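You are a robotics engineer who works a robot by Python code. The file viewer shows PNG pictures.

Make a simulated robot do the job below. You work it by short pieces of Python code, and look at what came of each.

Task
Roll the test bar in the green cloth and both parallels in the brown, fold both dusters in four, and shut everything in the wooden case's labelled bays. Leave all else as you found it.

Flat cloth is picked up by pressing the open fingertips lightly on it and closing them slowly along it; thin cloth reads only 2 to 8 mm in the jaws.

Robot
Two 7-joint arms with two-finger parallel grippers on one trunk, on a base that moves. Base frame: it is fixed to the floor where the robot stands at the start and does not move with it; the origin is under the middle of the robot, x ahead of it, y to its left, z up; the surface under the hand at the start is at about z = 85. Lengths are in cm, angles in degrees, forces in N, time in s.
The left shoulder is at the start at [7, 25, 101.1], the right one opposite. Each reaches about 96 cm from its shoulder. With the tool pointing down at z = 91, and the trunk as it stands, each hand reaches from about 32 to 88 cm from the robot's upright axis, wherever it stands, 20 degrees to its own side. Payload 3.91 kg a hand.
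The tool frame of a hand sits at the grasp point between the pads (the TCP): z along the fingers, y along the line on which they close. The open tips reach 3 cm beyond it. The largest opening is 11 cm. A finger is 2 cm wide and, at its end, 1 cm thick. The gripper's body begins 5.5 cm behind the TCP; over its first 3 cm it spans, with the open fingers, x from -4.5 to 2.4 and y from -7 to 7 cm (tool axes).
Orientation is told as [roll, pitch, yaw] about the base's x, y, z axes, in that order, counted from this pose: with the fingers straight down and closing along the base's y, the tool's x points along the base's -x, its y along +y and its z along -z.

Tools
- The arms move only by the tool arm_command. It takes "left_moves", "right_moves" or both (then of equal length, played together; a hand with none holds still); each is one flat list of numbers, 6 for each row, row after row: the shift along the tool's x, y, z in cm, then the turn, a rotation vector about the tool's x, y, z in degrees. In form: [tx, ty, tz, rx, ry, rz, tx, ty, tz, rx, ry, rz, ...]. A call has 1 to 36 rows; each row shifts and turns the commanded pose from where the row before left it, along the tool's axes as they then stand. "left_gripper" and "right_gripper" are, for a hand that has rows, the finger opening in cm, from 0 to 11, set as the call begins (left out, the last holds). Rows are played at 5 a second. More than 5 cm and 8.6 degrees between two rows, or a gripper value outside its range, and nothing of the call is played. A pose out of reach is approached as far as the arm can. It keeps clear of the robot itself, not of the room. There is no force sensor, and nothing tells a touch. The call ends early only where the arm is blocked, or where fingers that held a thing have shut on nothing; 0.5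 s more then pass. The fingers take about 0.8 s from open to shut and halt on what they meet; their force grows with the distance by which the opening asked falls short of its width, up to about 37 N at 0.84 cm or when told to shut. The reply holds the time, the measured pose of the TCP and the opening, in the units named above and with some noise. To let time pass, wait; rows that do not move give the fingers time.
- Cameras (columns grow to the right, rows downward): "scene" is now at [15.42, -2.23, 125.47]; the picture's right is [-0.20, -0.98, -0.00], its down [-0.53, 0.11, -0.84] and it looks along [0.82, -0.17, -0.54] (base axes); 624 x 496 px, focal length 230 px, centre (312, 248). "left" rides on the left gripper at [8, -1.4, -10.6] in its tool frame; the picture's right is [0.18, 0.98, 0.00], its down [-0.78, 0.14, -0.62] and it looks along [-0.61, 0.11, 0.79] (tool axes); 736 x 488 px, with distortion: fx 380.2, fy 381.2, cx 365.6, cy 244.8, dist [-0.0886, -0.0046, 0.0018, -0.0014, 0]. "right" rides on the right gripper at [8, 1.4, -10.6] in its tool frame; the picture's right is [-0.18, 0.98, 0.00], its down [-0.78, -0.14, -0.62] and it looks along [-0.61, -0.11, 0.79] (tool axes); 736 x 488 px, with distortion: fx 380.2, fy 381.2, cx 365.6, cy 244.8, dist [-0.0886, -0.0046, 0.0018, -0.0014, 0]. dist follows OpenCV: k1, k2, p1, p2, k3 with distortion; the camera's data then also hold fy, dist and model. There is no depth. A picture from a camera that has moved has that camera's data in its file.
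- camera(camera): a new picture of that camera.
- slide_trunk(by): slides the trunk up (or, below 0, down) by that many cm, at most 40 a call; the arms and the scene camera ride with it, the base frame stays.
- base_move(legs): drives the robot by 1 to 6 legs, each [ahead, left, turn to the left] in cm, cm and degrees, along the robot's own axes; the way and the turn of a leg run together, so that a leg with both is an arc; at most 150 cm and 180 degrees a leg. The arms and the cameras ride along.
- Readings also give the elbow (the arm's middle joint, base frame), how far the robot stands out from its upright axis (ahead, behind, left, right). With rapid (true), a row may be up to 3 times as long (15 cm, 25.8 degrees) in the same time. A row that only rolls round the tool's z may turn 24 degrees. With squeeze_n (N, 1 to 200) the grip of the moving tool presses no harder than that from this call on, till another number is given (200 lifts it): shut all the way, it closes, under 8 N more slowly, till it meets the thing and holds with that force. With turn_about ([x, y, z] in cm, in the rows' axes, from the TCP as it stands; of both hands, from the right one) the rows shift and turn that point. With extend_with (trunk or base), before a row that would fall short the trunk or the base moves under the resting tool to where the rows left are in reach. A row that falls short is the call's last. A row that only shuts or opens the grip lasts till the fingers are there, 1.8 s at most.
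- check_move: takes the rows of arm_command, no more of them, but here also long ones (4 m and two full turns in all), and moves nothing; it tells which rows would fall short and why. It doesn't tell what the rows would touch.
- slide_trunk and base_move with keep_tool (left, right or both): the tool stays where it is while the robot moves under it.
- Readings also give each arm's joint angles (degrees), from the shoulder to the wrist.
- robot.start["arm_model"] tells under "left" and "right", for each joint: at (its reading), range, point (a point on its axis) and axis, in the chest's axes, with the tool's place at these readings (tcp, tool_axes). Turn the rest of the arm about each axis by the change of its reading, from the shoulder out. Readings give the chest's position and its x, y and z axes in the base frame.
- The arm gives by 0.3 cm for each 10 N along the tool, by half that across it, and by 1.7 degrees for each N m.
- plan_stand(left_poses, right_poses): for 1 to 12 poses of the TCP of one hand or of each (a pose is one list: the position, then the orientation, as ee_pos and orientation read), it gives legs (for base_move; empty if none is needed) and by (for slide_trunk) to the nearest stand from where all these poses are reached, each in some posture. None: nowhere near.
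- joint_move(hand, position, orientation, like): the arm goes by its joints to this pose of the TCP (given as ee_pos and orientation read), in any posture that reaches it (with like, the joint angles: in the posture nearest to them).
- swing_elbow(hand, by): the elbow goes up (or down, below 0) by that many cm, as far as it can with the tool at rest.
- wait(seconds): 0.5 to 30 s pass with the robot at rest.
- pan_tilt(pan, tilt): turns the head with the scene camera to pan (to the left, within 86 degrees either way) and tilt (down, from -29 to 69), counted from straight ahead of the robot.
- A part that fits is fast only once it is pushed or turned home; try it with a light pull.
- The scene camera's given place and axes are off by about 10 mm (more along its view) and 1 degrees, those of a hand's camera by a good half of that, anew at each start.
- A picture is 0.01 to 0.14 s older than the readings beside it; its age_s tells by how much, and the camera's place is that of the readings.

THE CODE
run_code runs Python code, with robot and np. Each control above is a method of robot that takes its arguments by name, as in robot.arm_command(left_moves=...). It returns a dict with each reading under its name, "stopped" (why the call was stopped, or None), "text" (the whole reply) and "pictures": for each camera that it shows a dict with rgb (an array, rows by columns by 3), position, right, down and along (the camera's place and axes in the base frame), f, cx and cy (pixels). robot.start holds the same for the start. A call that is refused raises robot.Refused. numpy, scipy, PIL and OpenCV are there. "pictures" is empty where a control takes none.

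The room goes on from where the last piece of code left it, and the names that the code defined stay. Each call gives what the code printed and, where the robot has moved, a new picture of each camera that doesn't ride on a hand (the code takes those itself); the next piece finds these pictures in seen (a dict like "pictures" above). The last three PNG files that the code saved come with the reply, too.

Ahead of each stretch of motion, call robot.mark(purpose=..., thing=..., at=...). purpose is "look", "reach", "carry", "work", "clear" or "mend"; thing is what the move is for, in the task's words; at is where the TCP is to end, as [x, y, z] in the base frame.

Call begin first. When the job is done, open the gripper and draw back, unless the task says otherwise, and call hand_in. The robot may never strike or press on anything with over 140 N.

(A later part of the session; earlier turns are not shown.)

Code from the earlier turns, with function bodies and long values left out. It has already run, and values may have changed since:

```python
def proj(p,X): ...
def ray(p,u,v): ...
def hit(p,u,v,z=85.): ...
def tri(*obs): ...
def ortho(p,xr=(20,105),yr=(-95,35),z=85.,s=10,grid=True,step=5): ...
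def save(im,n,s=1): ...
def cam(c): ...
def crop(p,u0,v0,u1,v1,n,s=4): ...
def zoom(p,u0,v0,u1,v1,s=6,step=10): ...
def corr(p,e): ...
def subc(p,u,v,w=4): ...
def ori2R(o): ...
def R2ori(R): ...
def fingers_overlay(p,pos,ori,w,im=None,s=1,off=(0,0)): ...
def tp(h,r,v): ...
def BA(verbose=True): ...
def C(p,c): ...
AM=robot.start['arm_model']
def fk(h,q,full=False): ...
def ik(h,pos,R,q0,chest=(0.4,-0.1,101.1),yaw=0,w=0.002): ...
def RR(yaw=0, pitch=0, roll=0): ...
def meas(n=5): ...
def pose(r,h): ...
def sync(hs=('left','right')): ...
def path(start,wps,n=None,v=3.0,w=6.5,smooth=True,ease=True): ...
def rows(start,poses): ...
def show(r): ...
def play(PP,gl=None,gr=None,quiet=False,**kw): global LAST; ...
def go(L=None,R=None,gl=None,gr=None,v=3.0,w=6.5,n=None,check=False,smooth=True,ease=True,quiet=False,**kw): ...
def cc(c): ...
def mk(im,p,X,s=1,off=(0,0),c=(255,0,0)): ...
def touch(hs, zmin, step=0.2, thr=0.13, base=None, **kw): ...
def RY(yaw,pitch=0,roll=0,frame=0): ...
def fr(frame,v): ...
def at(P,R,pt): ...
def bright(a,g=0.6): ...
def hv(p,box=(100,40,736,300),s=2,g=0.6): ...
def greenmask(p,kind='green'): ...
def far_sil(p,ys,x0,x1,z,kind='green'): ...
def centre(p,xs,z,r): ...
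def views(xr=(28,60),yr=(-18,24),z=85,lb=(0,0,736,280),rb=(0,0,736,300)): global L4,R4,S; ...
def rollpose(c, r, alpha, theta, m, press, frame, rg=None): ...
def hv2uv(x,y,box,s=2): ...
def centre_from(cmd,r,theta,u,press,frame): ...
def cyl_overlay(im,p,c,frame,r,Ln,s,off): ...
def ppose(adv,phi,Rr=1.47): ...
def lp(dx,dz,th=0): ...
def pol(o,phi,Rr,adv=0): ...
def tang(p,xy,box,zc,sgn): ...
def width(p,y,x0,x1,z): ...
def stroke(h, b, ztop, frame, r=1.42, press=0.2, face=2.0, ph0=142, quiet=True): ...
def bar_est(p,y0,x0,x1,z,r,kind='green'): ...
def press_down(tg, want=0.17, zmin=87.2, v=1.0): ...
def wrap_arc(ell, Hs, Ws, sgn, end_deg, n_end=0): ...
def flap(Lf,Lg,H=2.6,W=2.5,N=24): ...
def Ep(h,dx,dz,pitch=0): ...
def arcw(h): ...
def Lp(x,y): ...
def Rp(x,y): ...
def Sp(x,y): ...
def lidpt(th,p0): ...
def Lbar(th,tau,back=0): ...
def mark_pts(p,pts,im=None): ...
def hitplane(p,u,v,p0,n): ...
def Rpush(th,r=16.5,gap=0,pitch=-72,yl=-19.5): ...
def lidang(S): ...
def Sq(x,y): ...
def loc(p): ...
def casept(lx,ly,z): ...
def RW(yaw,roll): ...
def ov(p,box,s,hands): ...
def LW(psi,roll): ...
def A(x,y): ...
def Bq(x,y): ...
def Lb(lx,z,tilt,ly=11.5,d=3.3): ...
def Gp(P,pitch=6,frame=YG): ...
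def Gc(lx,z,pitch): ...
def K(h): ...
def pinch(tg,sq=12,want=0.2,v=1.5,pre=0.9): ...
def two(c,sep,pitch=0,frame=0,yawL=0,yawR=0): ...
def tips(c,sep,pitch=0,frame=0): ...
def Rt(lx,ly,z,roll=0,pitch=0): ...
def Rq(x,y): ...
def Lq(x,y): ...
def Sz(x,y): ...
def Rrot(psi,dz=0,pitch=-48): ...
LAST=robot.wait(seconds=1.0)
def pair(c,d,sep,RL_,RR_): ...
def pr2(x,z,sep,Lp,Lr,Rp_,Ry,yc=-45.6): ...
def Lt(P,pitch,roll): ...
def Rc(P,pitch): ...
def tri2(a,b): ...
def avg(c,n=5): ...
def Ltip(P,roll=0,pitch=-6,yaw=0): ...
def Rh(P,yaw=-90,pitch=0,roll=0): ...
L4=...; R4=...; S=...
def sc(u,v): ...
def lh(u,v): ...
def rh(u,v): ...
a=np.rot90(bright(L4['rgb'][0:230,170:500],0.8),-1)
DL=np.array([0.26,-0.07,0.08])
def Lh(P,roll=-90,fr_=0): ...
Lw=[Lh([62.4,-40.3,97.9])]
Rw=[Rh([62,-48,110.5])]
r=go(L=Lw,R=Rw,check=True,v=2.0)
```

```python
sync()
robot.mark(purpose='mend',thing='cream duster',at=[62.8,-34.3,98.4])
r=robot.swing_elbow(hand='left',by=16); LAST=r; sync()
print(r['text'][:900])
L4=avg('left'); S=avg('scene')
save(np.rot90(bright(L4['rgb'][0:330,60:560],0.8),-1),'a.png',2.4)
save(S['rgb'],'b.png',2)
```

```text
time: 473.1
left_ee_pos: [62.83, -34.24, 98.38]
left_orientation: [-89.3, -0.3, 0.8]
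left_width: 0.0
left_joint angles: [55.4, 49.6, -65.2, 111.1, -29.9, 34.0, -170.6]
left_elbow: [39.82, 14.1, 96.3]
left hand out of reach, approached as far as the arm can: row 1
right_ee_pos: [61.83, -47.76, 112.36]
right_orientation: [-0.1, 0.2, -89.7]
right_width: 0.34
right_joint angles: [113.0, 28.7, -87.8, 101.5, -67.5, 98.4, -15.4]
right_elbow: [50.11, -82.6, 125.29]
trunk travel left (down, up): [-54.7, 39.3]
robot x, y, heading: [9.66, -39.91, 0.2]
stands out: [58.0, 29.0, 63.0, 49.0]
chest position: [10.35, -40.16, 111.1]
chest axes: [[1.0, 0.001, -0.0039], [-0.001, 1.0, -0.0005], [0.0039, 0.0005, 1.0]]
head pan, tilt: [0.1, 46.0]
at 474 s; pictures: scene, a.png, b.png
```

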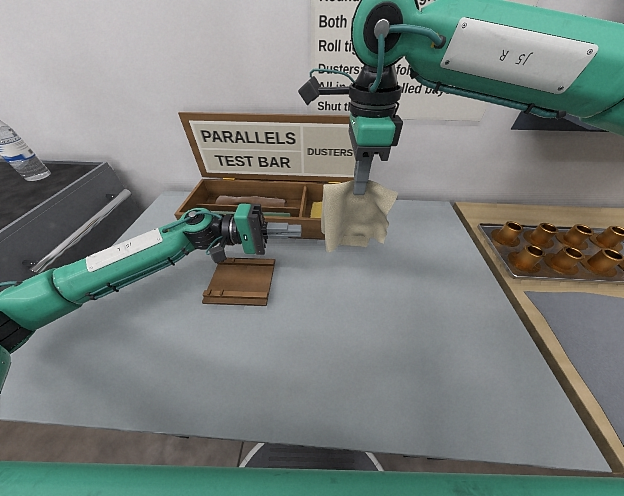

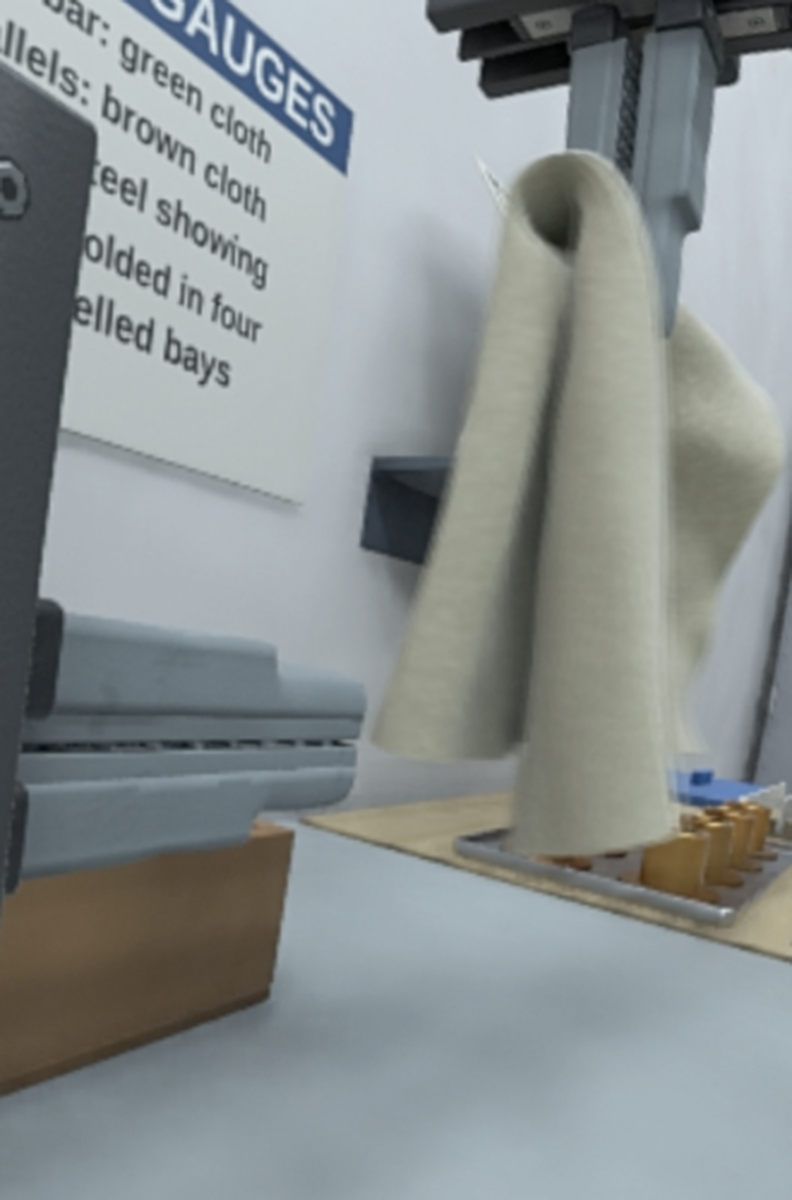

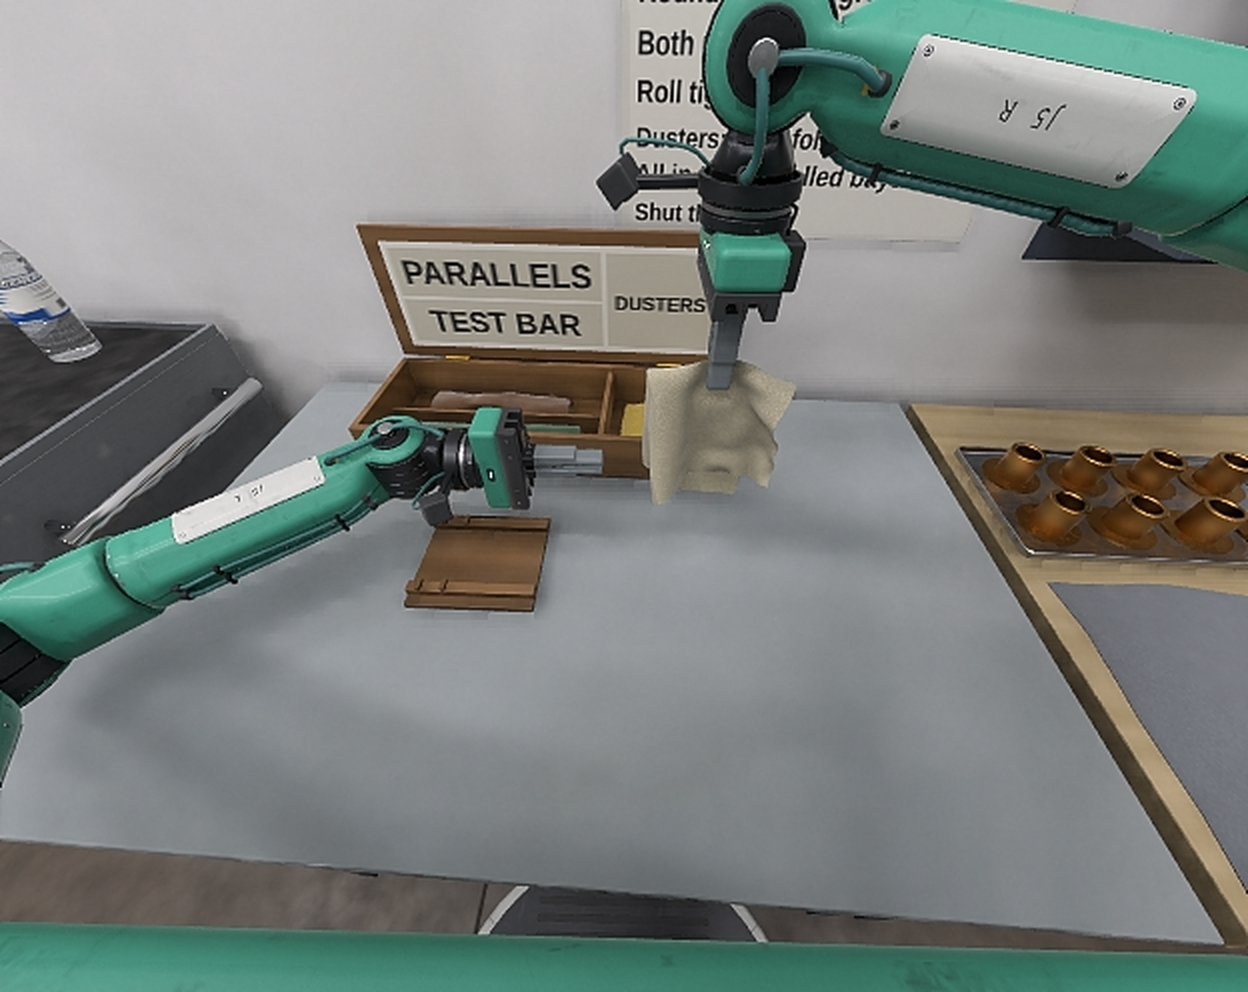

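```python
ch=LAST['chest position']; q0=np.array(LAST['left_joint angles'])
for yaw in (0,30,60,90):
    for P in ([62.3,-40,101],[62,-47,107]):
        pos,Rr=at(np.array(P,float),RY(yaw,0,-90),[0,0,3])
        out=[]
        for qs in ([47,46,-54,111,-41,38,-162+yaw],[75,45,-90,111,-20,35,-170+yaw],[100,35,-115,111,10,35,-170+yaw]):
            q,e,pts=ik('left',pos,Rr,np.array(qs,float),chest=ch)
            out.append((np.round(q).astype(int).tolist(),round(e,2),np.round(pts[3]).tolist()))
        print(yaw,P); [print('   ',o) for o in out]
```

```text
0 [62.3, -40, 101]
    ([51, 44, -57, 112, -43, 35, -157], np.float64(0.0), [41.0, 11.0, 93.0])
    ([63, 48, -72, 112, -25, 30, -171], np.float64(0.0), [43.0, 13.0, 99.0])
    ([63, 48, -72, 112, -25, 30, -171], np.float64(0.0), [43.0, 13.0, 99.0])
0 [62, -47, 107]
    ([65, 37, -66, 112, -48, 26, -144], np.float64(0.0), [47.0, 8.0, 98.0])
    ([78, 40, -82, 112, -18, 19, -169], np.float64(0.0), [48.0, 9.0, 105.0])
    ([79, 40, -83, 112, -16, 19, -171], np.float64(0.0), [48.0, 9.0, 105.0])
30 [62.3, -40, 101]
    ([51, 44, -57, 112, -43, 35, -127], np.float64(0.0), [41.0, 11.0, 93.0])
    ([68, 49, -79, 112, -16, 28, -149], np.float64(0.0), [43.0, 14.0, 101.0])
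    ([82, 49, -96, 112, 9, 28, -170], np.float64(0.0), [44.0, 14.0, 107.0])
30 [62, -47, 107]
    ([65, 37, -66, 112, -48, 26, -114], np.float64(0.0), [47.0, 8.0, 98.0])
    ([78, 40, -82, 112, -18, 19, -139], np.float64(0.0), [48.0, 9.0, 105.0])
    ([87, 41, -93, 112, 6, 18, -161], np.float64(0.0), [49.0, 9.0, 109.0])
60 [62.3, -40, 101]
    ([51, 44, -57, 112, -43, 35, -97], np.float64(0.0), [41.0, 11.0, 93.0])
    ([68, 49, -79, 112, -16, 28, -119], np.float64(0.0), [43.0, 14.0, 101.0])
    ([82, 49, -96, 112, 9, 28, -140], np.float64(0.0), [44.0, 14.0, 107.0])
60 [62, -47, 107]
    ([65, 37, -66, 112, -48, 26, -84], np.float64(0.0), [47.0, 8.0, 98.0])
    ([78, 40, -82, 112, -18, 19, -109], np.float64(0.0), [48.0, 9.0, 105.0])
    ([87, 41, -93, 112, 6, 18, -131], np.float64(0.0), [49.0, 9.0, 109.0])
90 [62.3, -40, 101]
    ([51, 44, -57, 112, -43, 35, -67], np.float64(0.0), [41.0, 11.0, 93.0])
    ([68, 49, -79, 112, -16, 28, -89], np.float64(0.0), [43.0, 14.0, 101.0])
    ([82, 49, -96, 112, 9, 28, -110], np.float64(0.0), [44.0, 14.0, 107.0])
90 [62, -47, 107]
    ([65, 37, -66, 112, -48, 26, -54], np.float64(0.0), [47.0, 8.0, 98.0])
    ([78, 40, -82, 112, -18, 19, -79], np.float64(0.0), [48.0, 9.0, 105.0])
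    ([87, 41, -93, 112, 6, 18, -101], np.float64(0.0), [49.0, 9.0, 109.0])
at 474 s; pictures: none, as the robot has not moved
```

```python
def Lh(P,roll=-90,fr_=0,yaw=90): return at(np.array(P,float)-DL,RY(yaw,0,roll,fr_),[0,0,3])
robot.mark(purpose='mend',thing='cream duster',at=[62,-36,106])
Lw=[Lh([62.6,-37.5,102.5],yaw=35),Lh([62.2,-39,106])]; Rw=[Rh([62,-48,114]),Rh([62,-48,118.5])]
r=go(L=Lw,R=Rw,check=True,v=2.0,w=7)
if 'every row' in r['text']:
    go(L=Lw,R=Rw,v=2.0,w=7,quiet=True)
    print(LAST['text'][:420])
    L4=avg('left'); R4=avg('right'); S=avg('scene')
    save(np.vstack([hv(L4,(0,0,736,400),1.4,0.8),hv(R4,(0,0,736,400),1.4,0.8)]),'a.png')
    save(S['rgb'][100:240,270:420],'b.png',8)
```

```text
16 rows; every row is in reach
time: 478.3
left_ee_pos: [61.91, -35.94, 105.95]
left_orientation: [-23.5, 90.0, 66.6]
left_width: 0.0
left_joint angles: [77.3, 51.6, -82.1, 114.8, -10.8, 27.5, -87.1]
left_elbow: [42.7, 14.89, 105.6]
right_ee_pos: [61.92, -48.12, 121.41]
right_orientation: [-0.1, 0.1, -90.0]
right_width: 0.34
right_joint angles: [122.1, 26.5, -88.0, 92.7, -59.9, 104.0, -19.4]
right_elbow: [47.99, -81.3, 130.6]
left joints allow a t
at 478 s; pictures: scene, a.png, b.png
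```

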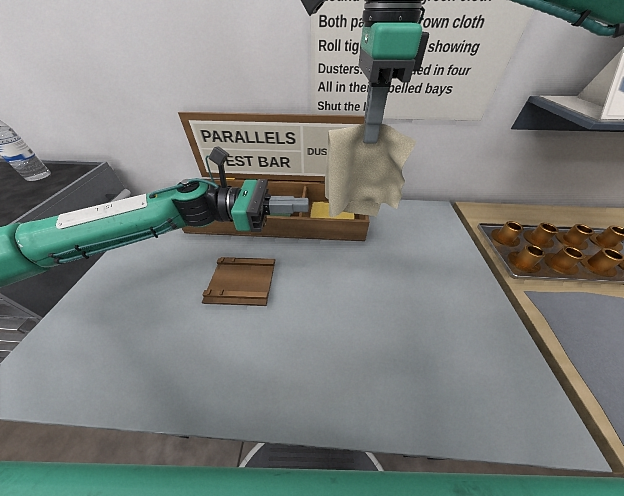

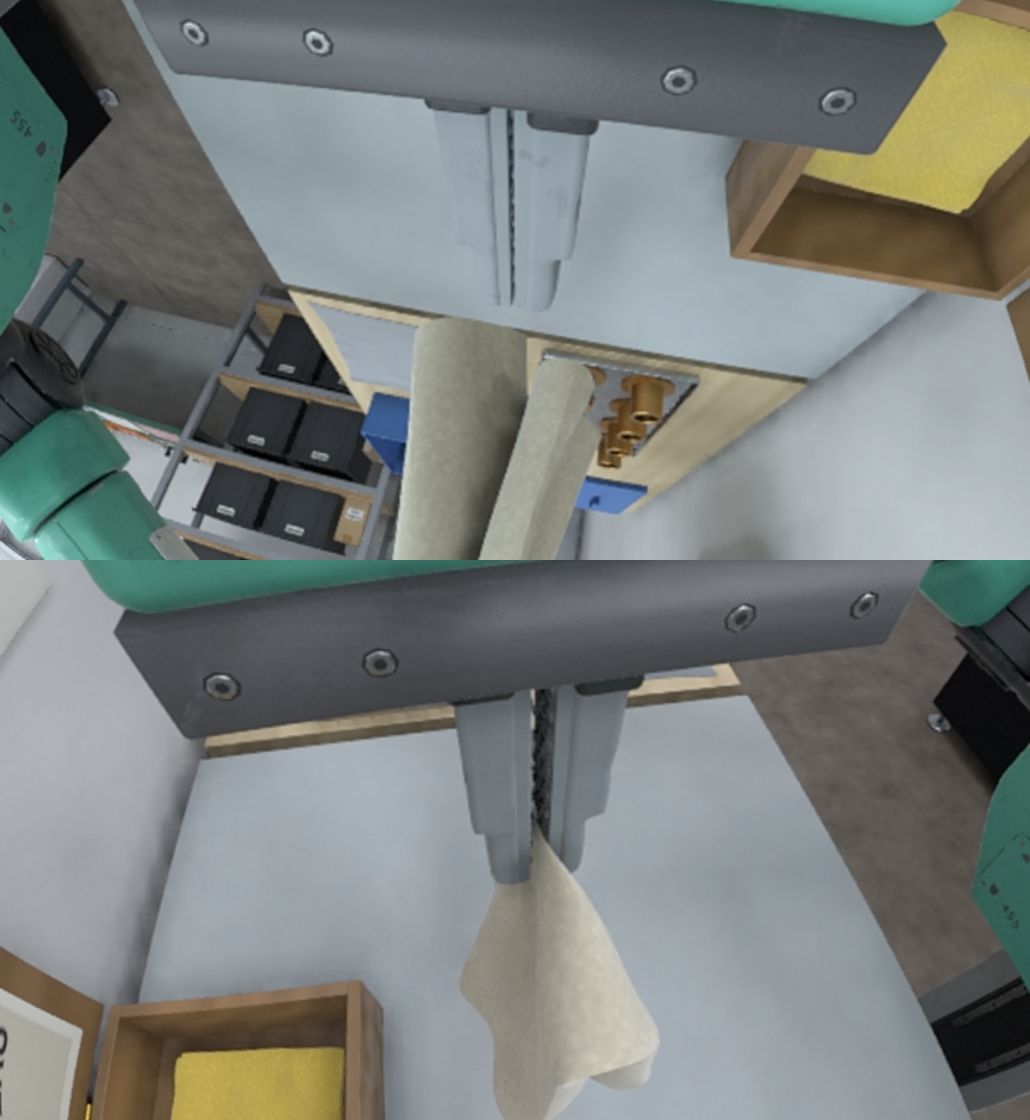

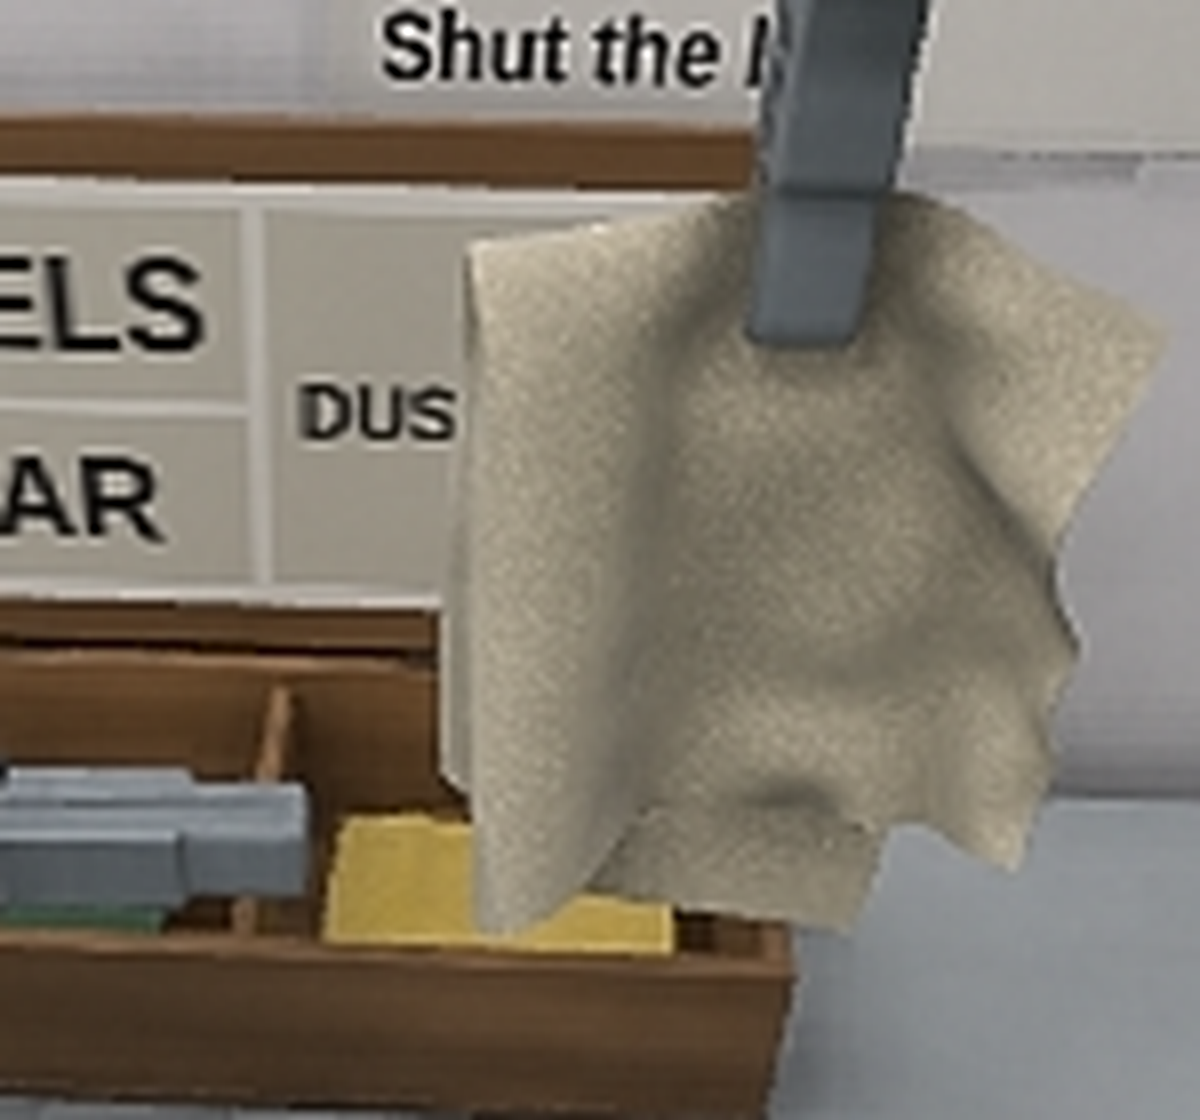

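```python
def sc(u,v): return (270+u/8,100+v/8)
for nm,u,v in (('near outer',414,335),('near bottom',465,319),('near inner',527,340),('far inner b',543,366),('far bottom',565,361),('far outer',590,375),('far inner mid',505,480),('far inner top',480,555),('near outer top',394,555)):
    print(nm,[np.round(hitplane(L4,*lh(u,v),[0,y,0],[0,1,0]),1) for y in (-42,-43,-44)])
print('near bottom',tri((S,*sc(495,935)),(L4,*lh(465,319))))
print('far bottom',tri((S,*sc(447,778)),(L4,*lh(565,361))))
for nm,u,v in (('ridge end',472,245),('tip L',752,340),('tip R',852,345),('left fingertip',305,840)):
    print(nm,np.round(hitplane(S,*sc(u,v),[60.9,0,0],[1,0,0]),1))
L5=cc('left'); save(np.hstack([hv(L4,(250,0,500,230),2.5,1),hv(L5,(250,0,500,230),2.5,1)]),'a.png')
```

```text
near outer [array([ 58.3, -42. , 107. ]), array([ 58. , -43. , 106.6]), array([ 57.7, -44. , 106.1])]
near bottom [array([ 59.9, -42. , 106.1]), array([ 59.7, -43. , 105.6]), array([ 59.5, -44. , 105.1])]
near inner [array([ 62.1, -42. , 106.5]), array([ 62.1, -43. , 106. ]), array([ 62. , -44. , 105.6])]
far inner b [array([ 62.8, -42. , 107.3]), array([ 62.8, -43. , 106.9]), array([ 62.8, -44. , 106.5])]
far bottom [array([ 63.5, -42. , 107. ]), array([ 63.5, -43. , 106.6]), array([ 63.5, -44. , 106.1])]
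far outer [array([ 64.4, -42. , 107.3]), array([ 64.4, -43. , 106.9]), array([ 64.5, -44. , 106.5])]
far inner mid [array([ 62.3, -42. , 111. ]), array([ 62.2, -43. , 110.8]), array([ 62.1, -44. , 110.6])]
far inner top [array([ 62., -42., 113.]), array([ 61.9, -43. , 113. ]), array([ 61.8, -44. , 112.9])]
near outer top [array([ 59.6, -42. , 113.5]), array([ 59.4, -43. , 113.5]), array([ 59.2, -44. , 113.4])]
near bottom (array([ 59.49, -43.58, 105.19]), array([0.16, 0.16]))
far bottom (array([ 63.47, -42.41, 106.78]), array([0.06, 0.06]))
ridge end [ 60.9 -42.2 119.9]
tip L [ 60.9 -47.6 118.3]
tip R [ 60.9 -49.5 118.2]
left fingertip [ 60.9 -39.  106.7]
at 478 s; pictures: a.png
```

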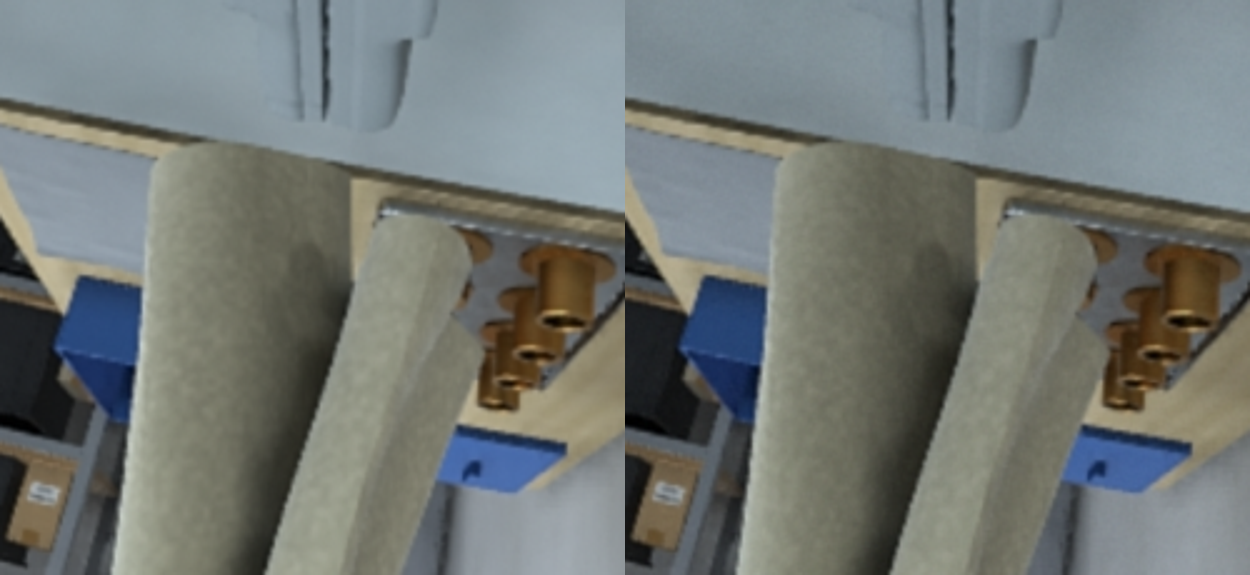

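```python
DL=np.zeros(3)
robot.mark(purpose='mend',thing='cream duster',at=[62,-44.4,116])
Lw=[Lh([61.55,-41.8,107.2]),Lh([61.55,-44.8,107.8]),Lh([61.8,-46.8,109.8])]
r=go(L=Lw,check=True,v=0.9)
if 'every row' in r['text']:
    go(L=Lw,v=0.9,quiet=True)
    print(LAST['text'][:200])
    L4=avg('left'); R4=avg('right'); S=avg('scene')
    save(np.vstack([hv(L4,(0,0,736,400),1.4,0.8),hv(R4,(0,0,736,400),1.4,0.8)]),'a.png')
    save(S['rgb'][100:240,270:420],'b.png',8)
```

```text
13 rows; every row is in reach
time: 481.4
left_ee_pos: [61.78, -43.83, 109.82]
left_orientation: [-98.7, 90.0, -8.6]
left_width: 0.0
left_joint angles: [84.3, 41.3, -84.7, 113.7, -12.9, 18.1, -80.2]
left_elbow: [48.08, 9.71, 108.2
at 481 s; pictures: scene, a.png, b.png
```

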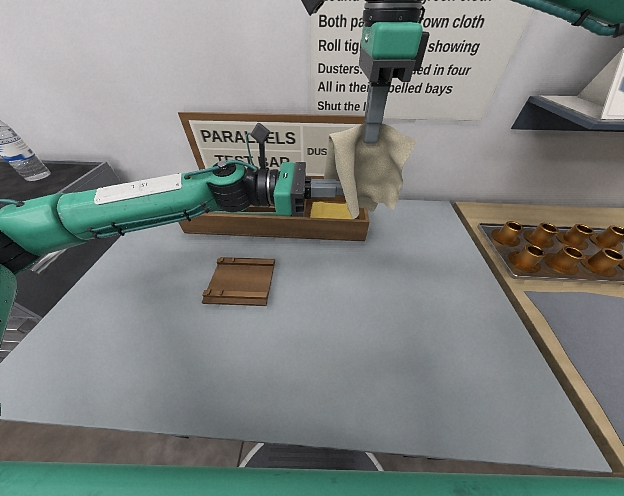

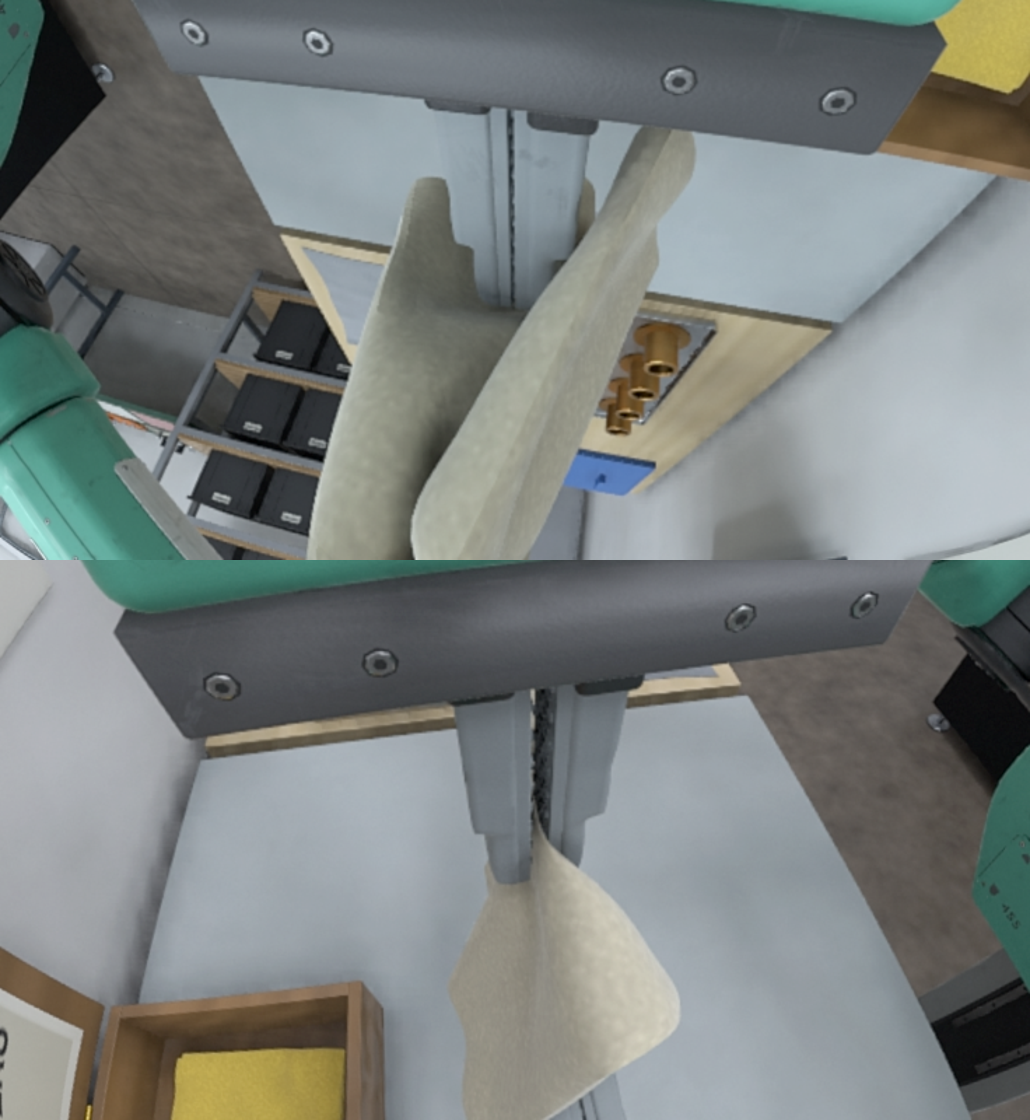

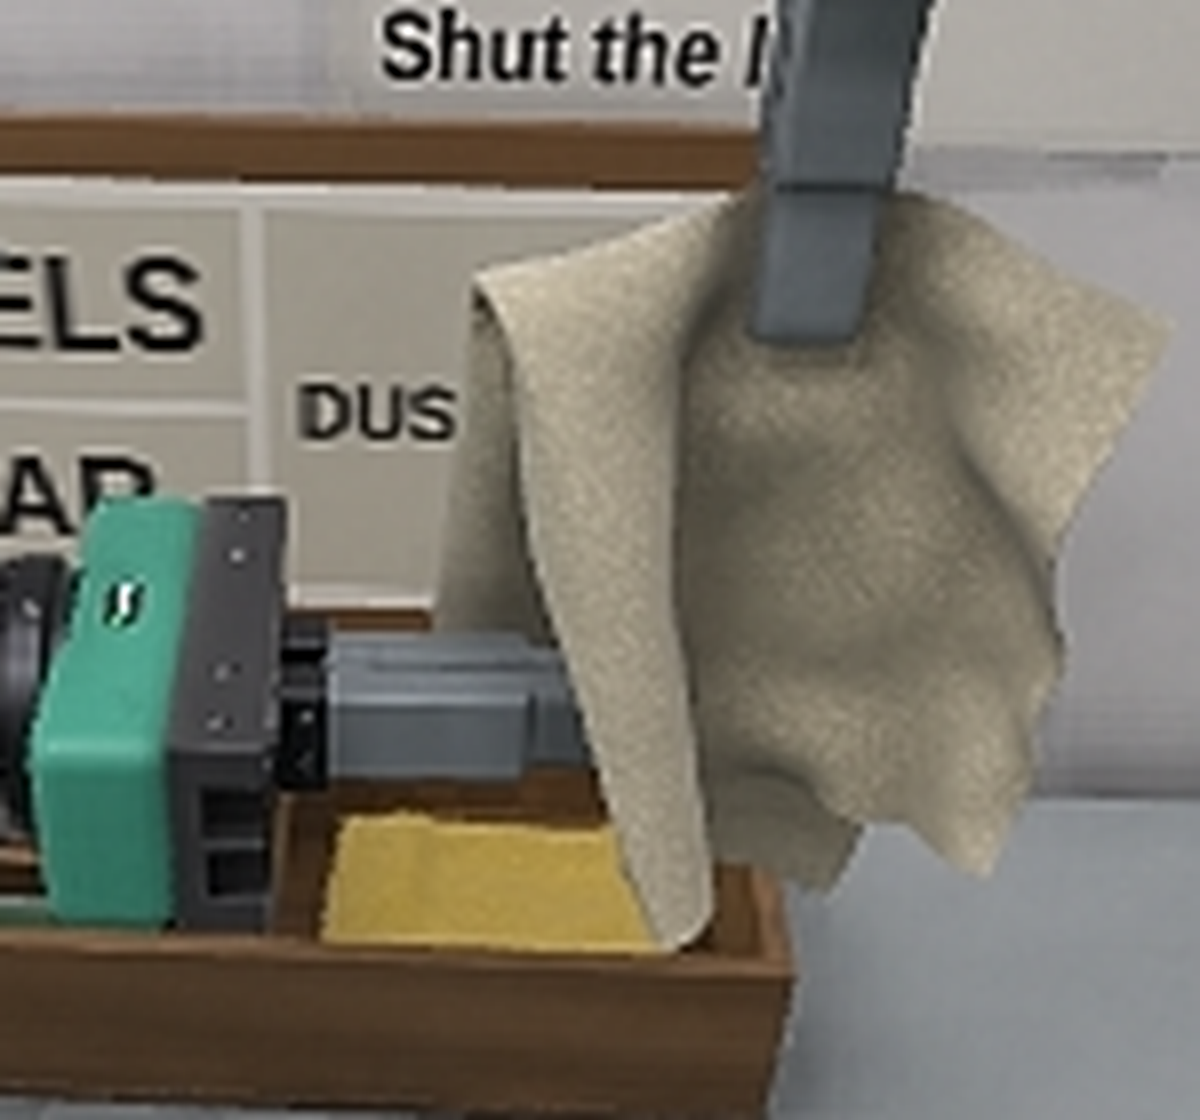

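```python
Lw=[Lh([62.7,-44.9,109.8]),Lh([64.2,-45,109.9]),Lh([64.3,-47.2,110.3])]
r=go(L=Lw,check=True,v=0.9)
if 'every row' in r['text']:
    go(L=Lw,v=0.9,quiet=True)
    print(LAST['text'][:200])
    L4=avg('left'); R4=avg('right'); S=avg('scene')
    save(np.vstack([hv(L4,(0,0,736,400),1.4,0.8),hv(R4,(0,0,736,400),1.4,0.8)]),'a.png')
    save(S['rgb'][100:240,270:420],'b.png',8)
```

```text
8 rows; every row is in reach
time: 483.5
left_ee_pos: [64.32, -44.28, 110.33]
left_orientation: [-116.4, 90.0, -26.3]
left_width: 0.0
left_joint angles: [85.1, 39.2, -84.7, 109.0, -11.7, 20.8, -80.8]
left_elbow: [49.0, 8.6, 108.5
at 485 s; pictures: scene, a.png, b.png
```

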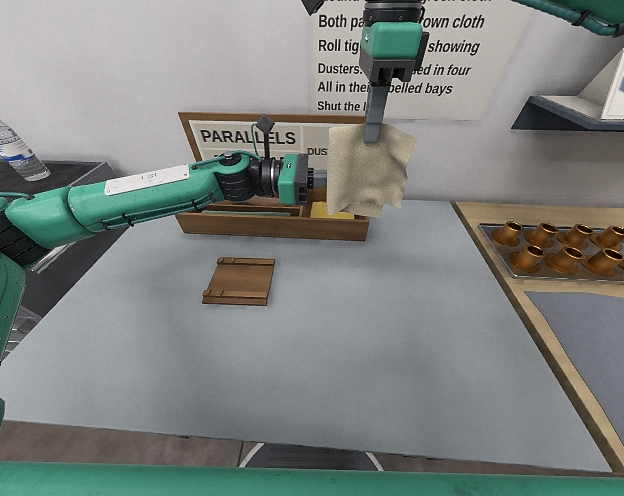

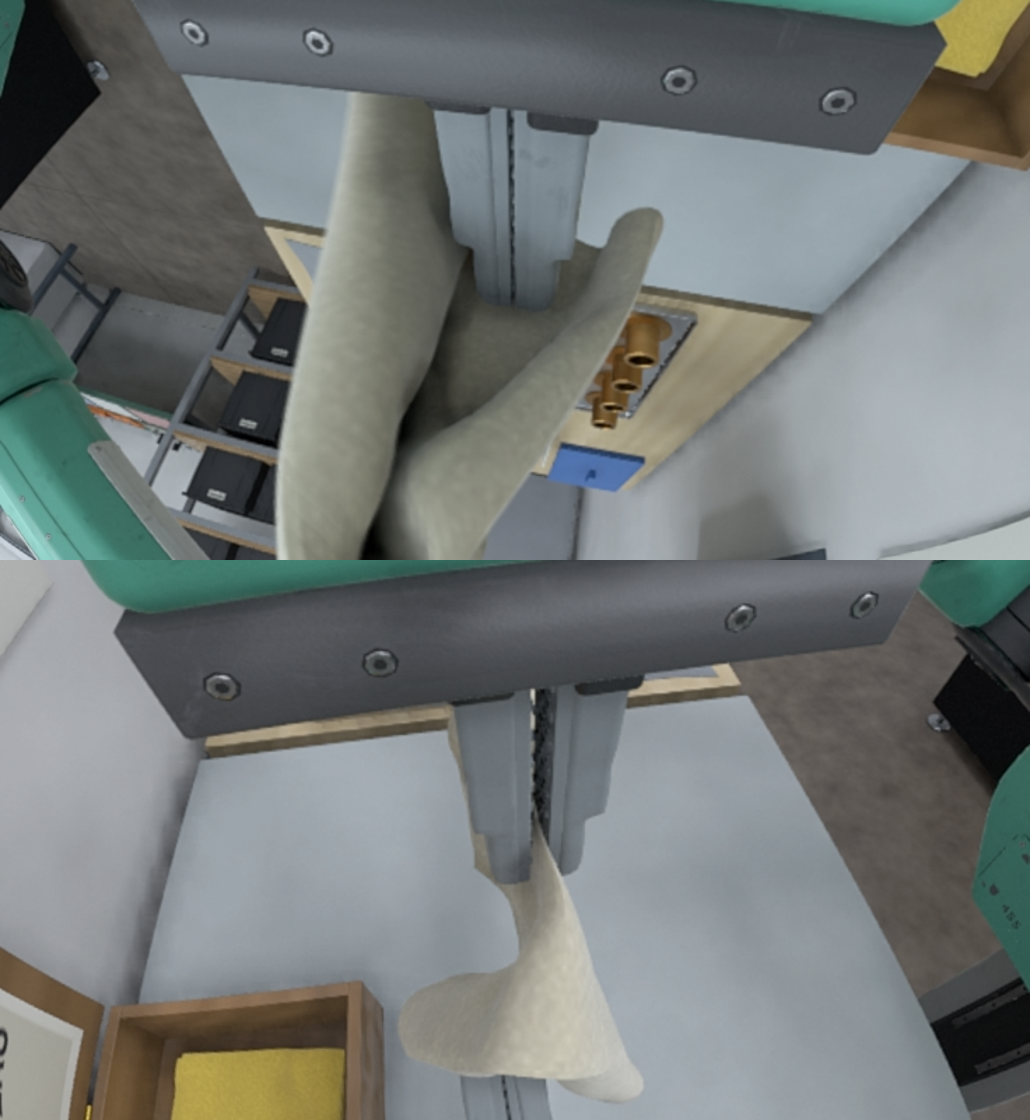

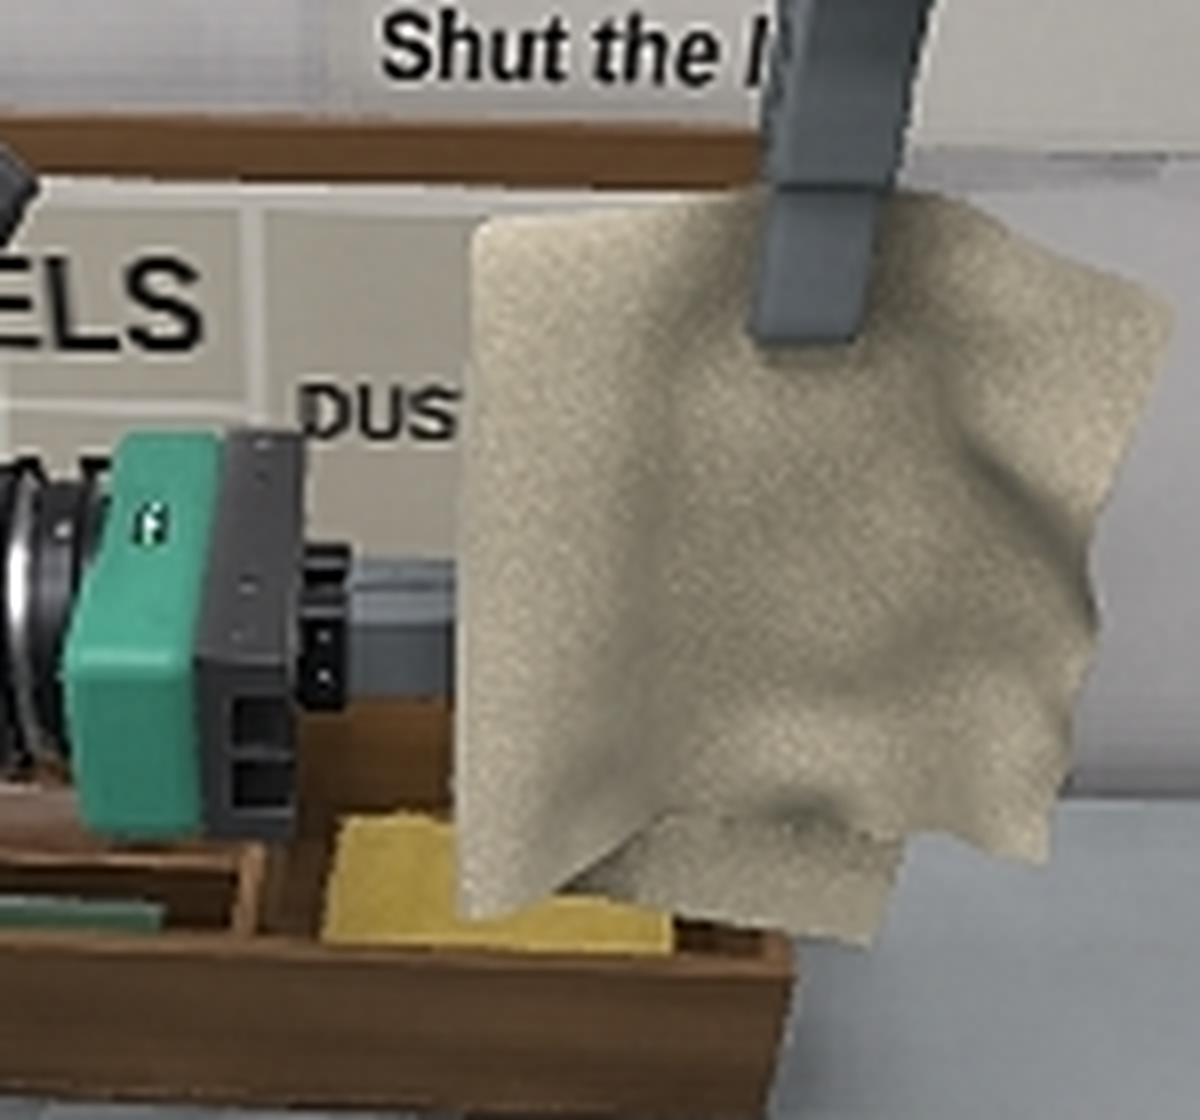

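```python
Lw=[Lh([62.5,-46.7,110.2]),Lh([60.2,-46.7,110.2]),Lh([61.9,-46.7,110.6])]
r=go(L=Lw,check=True,v=1.0)
if 'every row' in r['text']:
    go(L=Lw,v=1.0,quiet=True)
    print(LAST['text'][:200])
    L4=avg('left',3); R4=avg('right',3); S=avg('scene',3)
    save(np.vstack([hv(L4,(0,0,736,400),1.4,0.8),hv(R4,(0,0,736,400),1.4,0.8)]),'a.png')
    save(S['rgb'][100:240,270:420],'b.png',8)
```

```text
8 rows; every row is in reach
time: 486.6
left_ee_pos: [61.86, -43.75, 110.65]
left_orientation: [-144.1, 90.0, -54.1]
left_width: 0.0
left_joint angles: [85.4, 41.3, -84.7, 113.7, -12.7, 18.3, -79.3]
left_elbow: [48.09, 9.71, 108
at 487 s; pictures: scene, a.png, b.png
```

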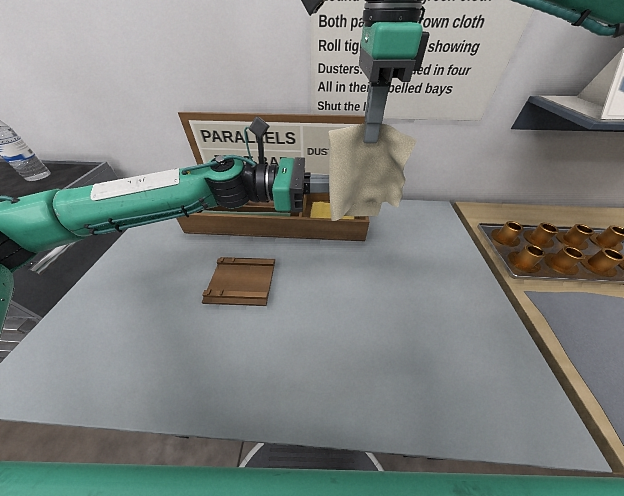

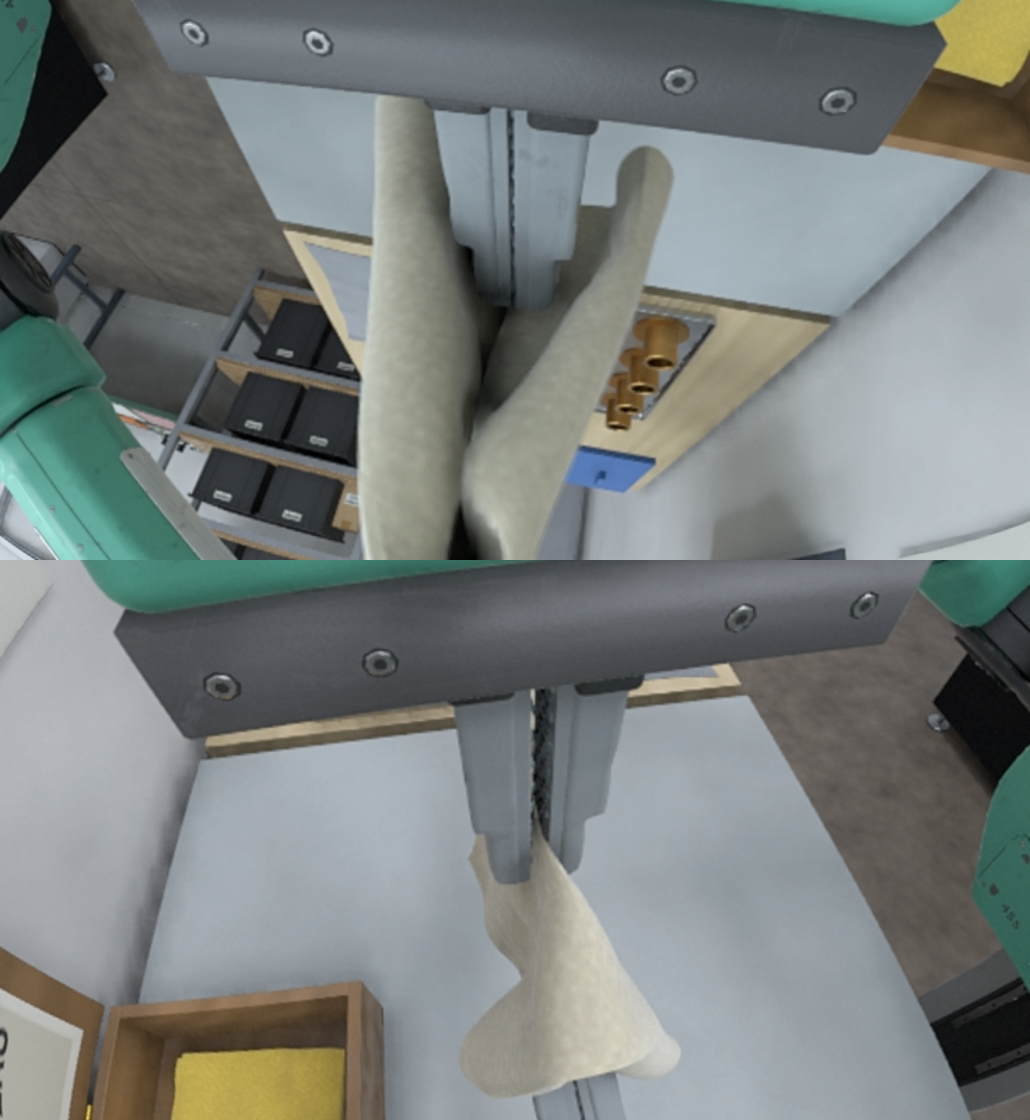

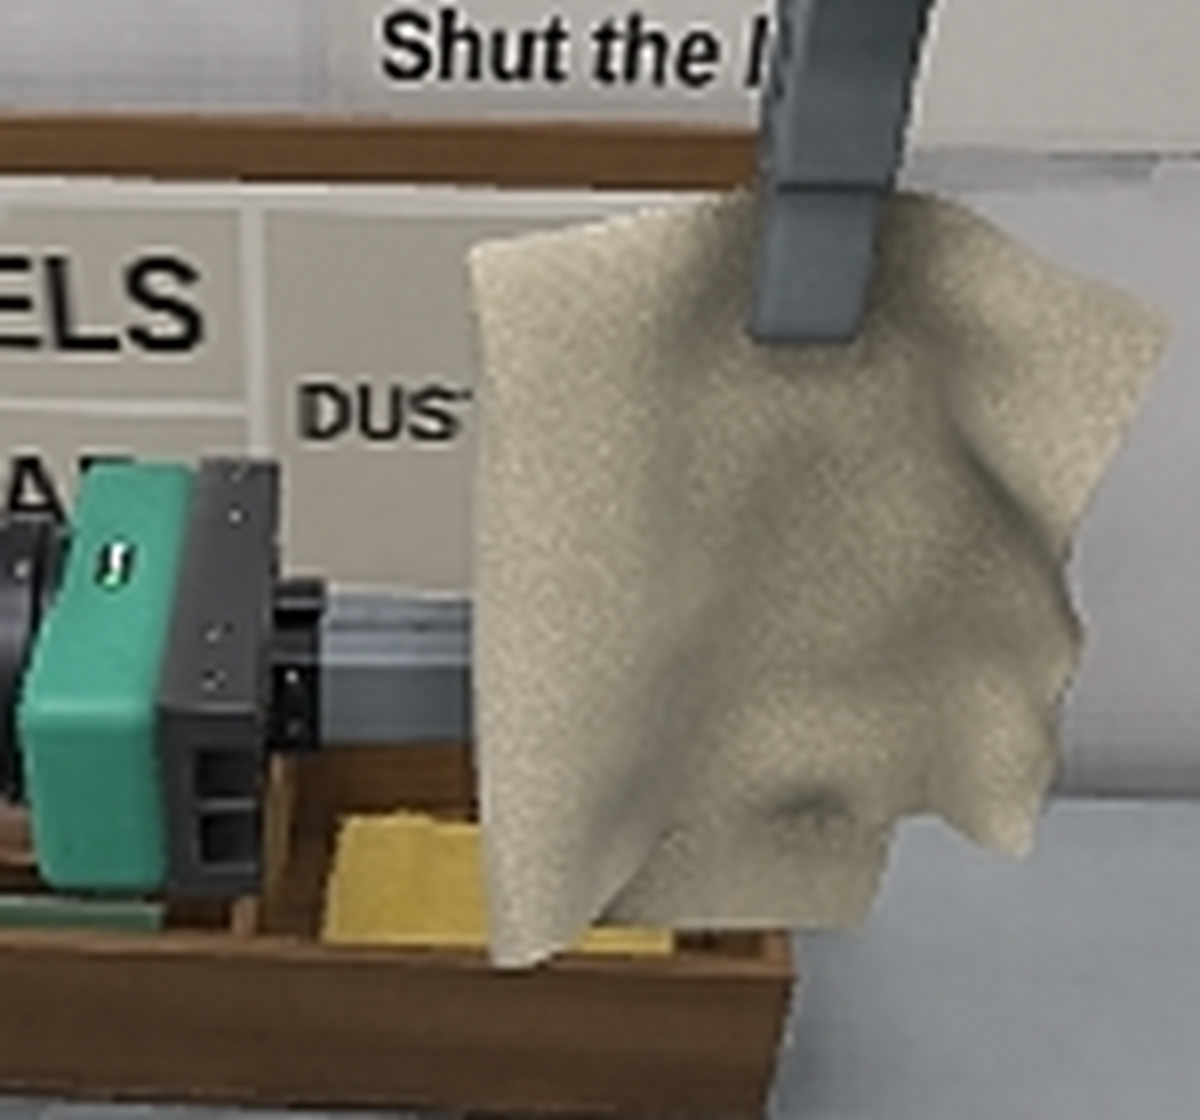

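```python
Lw=[Lh([61.6,-47.2,112.3]),Lh([61.8,-48.4,114.2])]
r=go(L=Lw,check=True,v=0.8)
if 'every row' in r['text']:
    go(L=Lw,v=0.8,quiet=True)
    print(LAST['text'][:200])
    L4=avg('left',3); R4=avg('right',3); S=avg('scene',3)
    save(np.vstack([hv(L4,(0,0,736,400),1.4,0.8),hv(R4,(0,0,736,400),1.4,0.8)]),'a.png')
    save(S['rgb'][100:240,270:420],'b.png',8)
```

```text
7 rows; every row is in reach
time: 488.9
left_ee_pos: [61.72, -45.48, 114.2]
left_orientation: [158.5, 90.0, -111.5]
left_width: 0.0
left_joint angles: [91.1, 39.0, -86.3, 113.0, -10.2, 16.4, -77.0]
left_elbow: [49.22, 8.5, 112.0
at 490 s; pictures: scene, a.png, b.png
```

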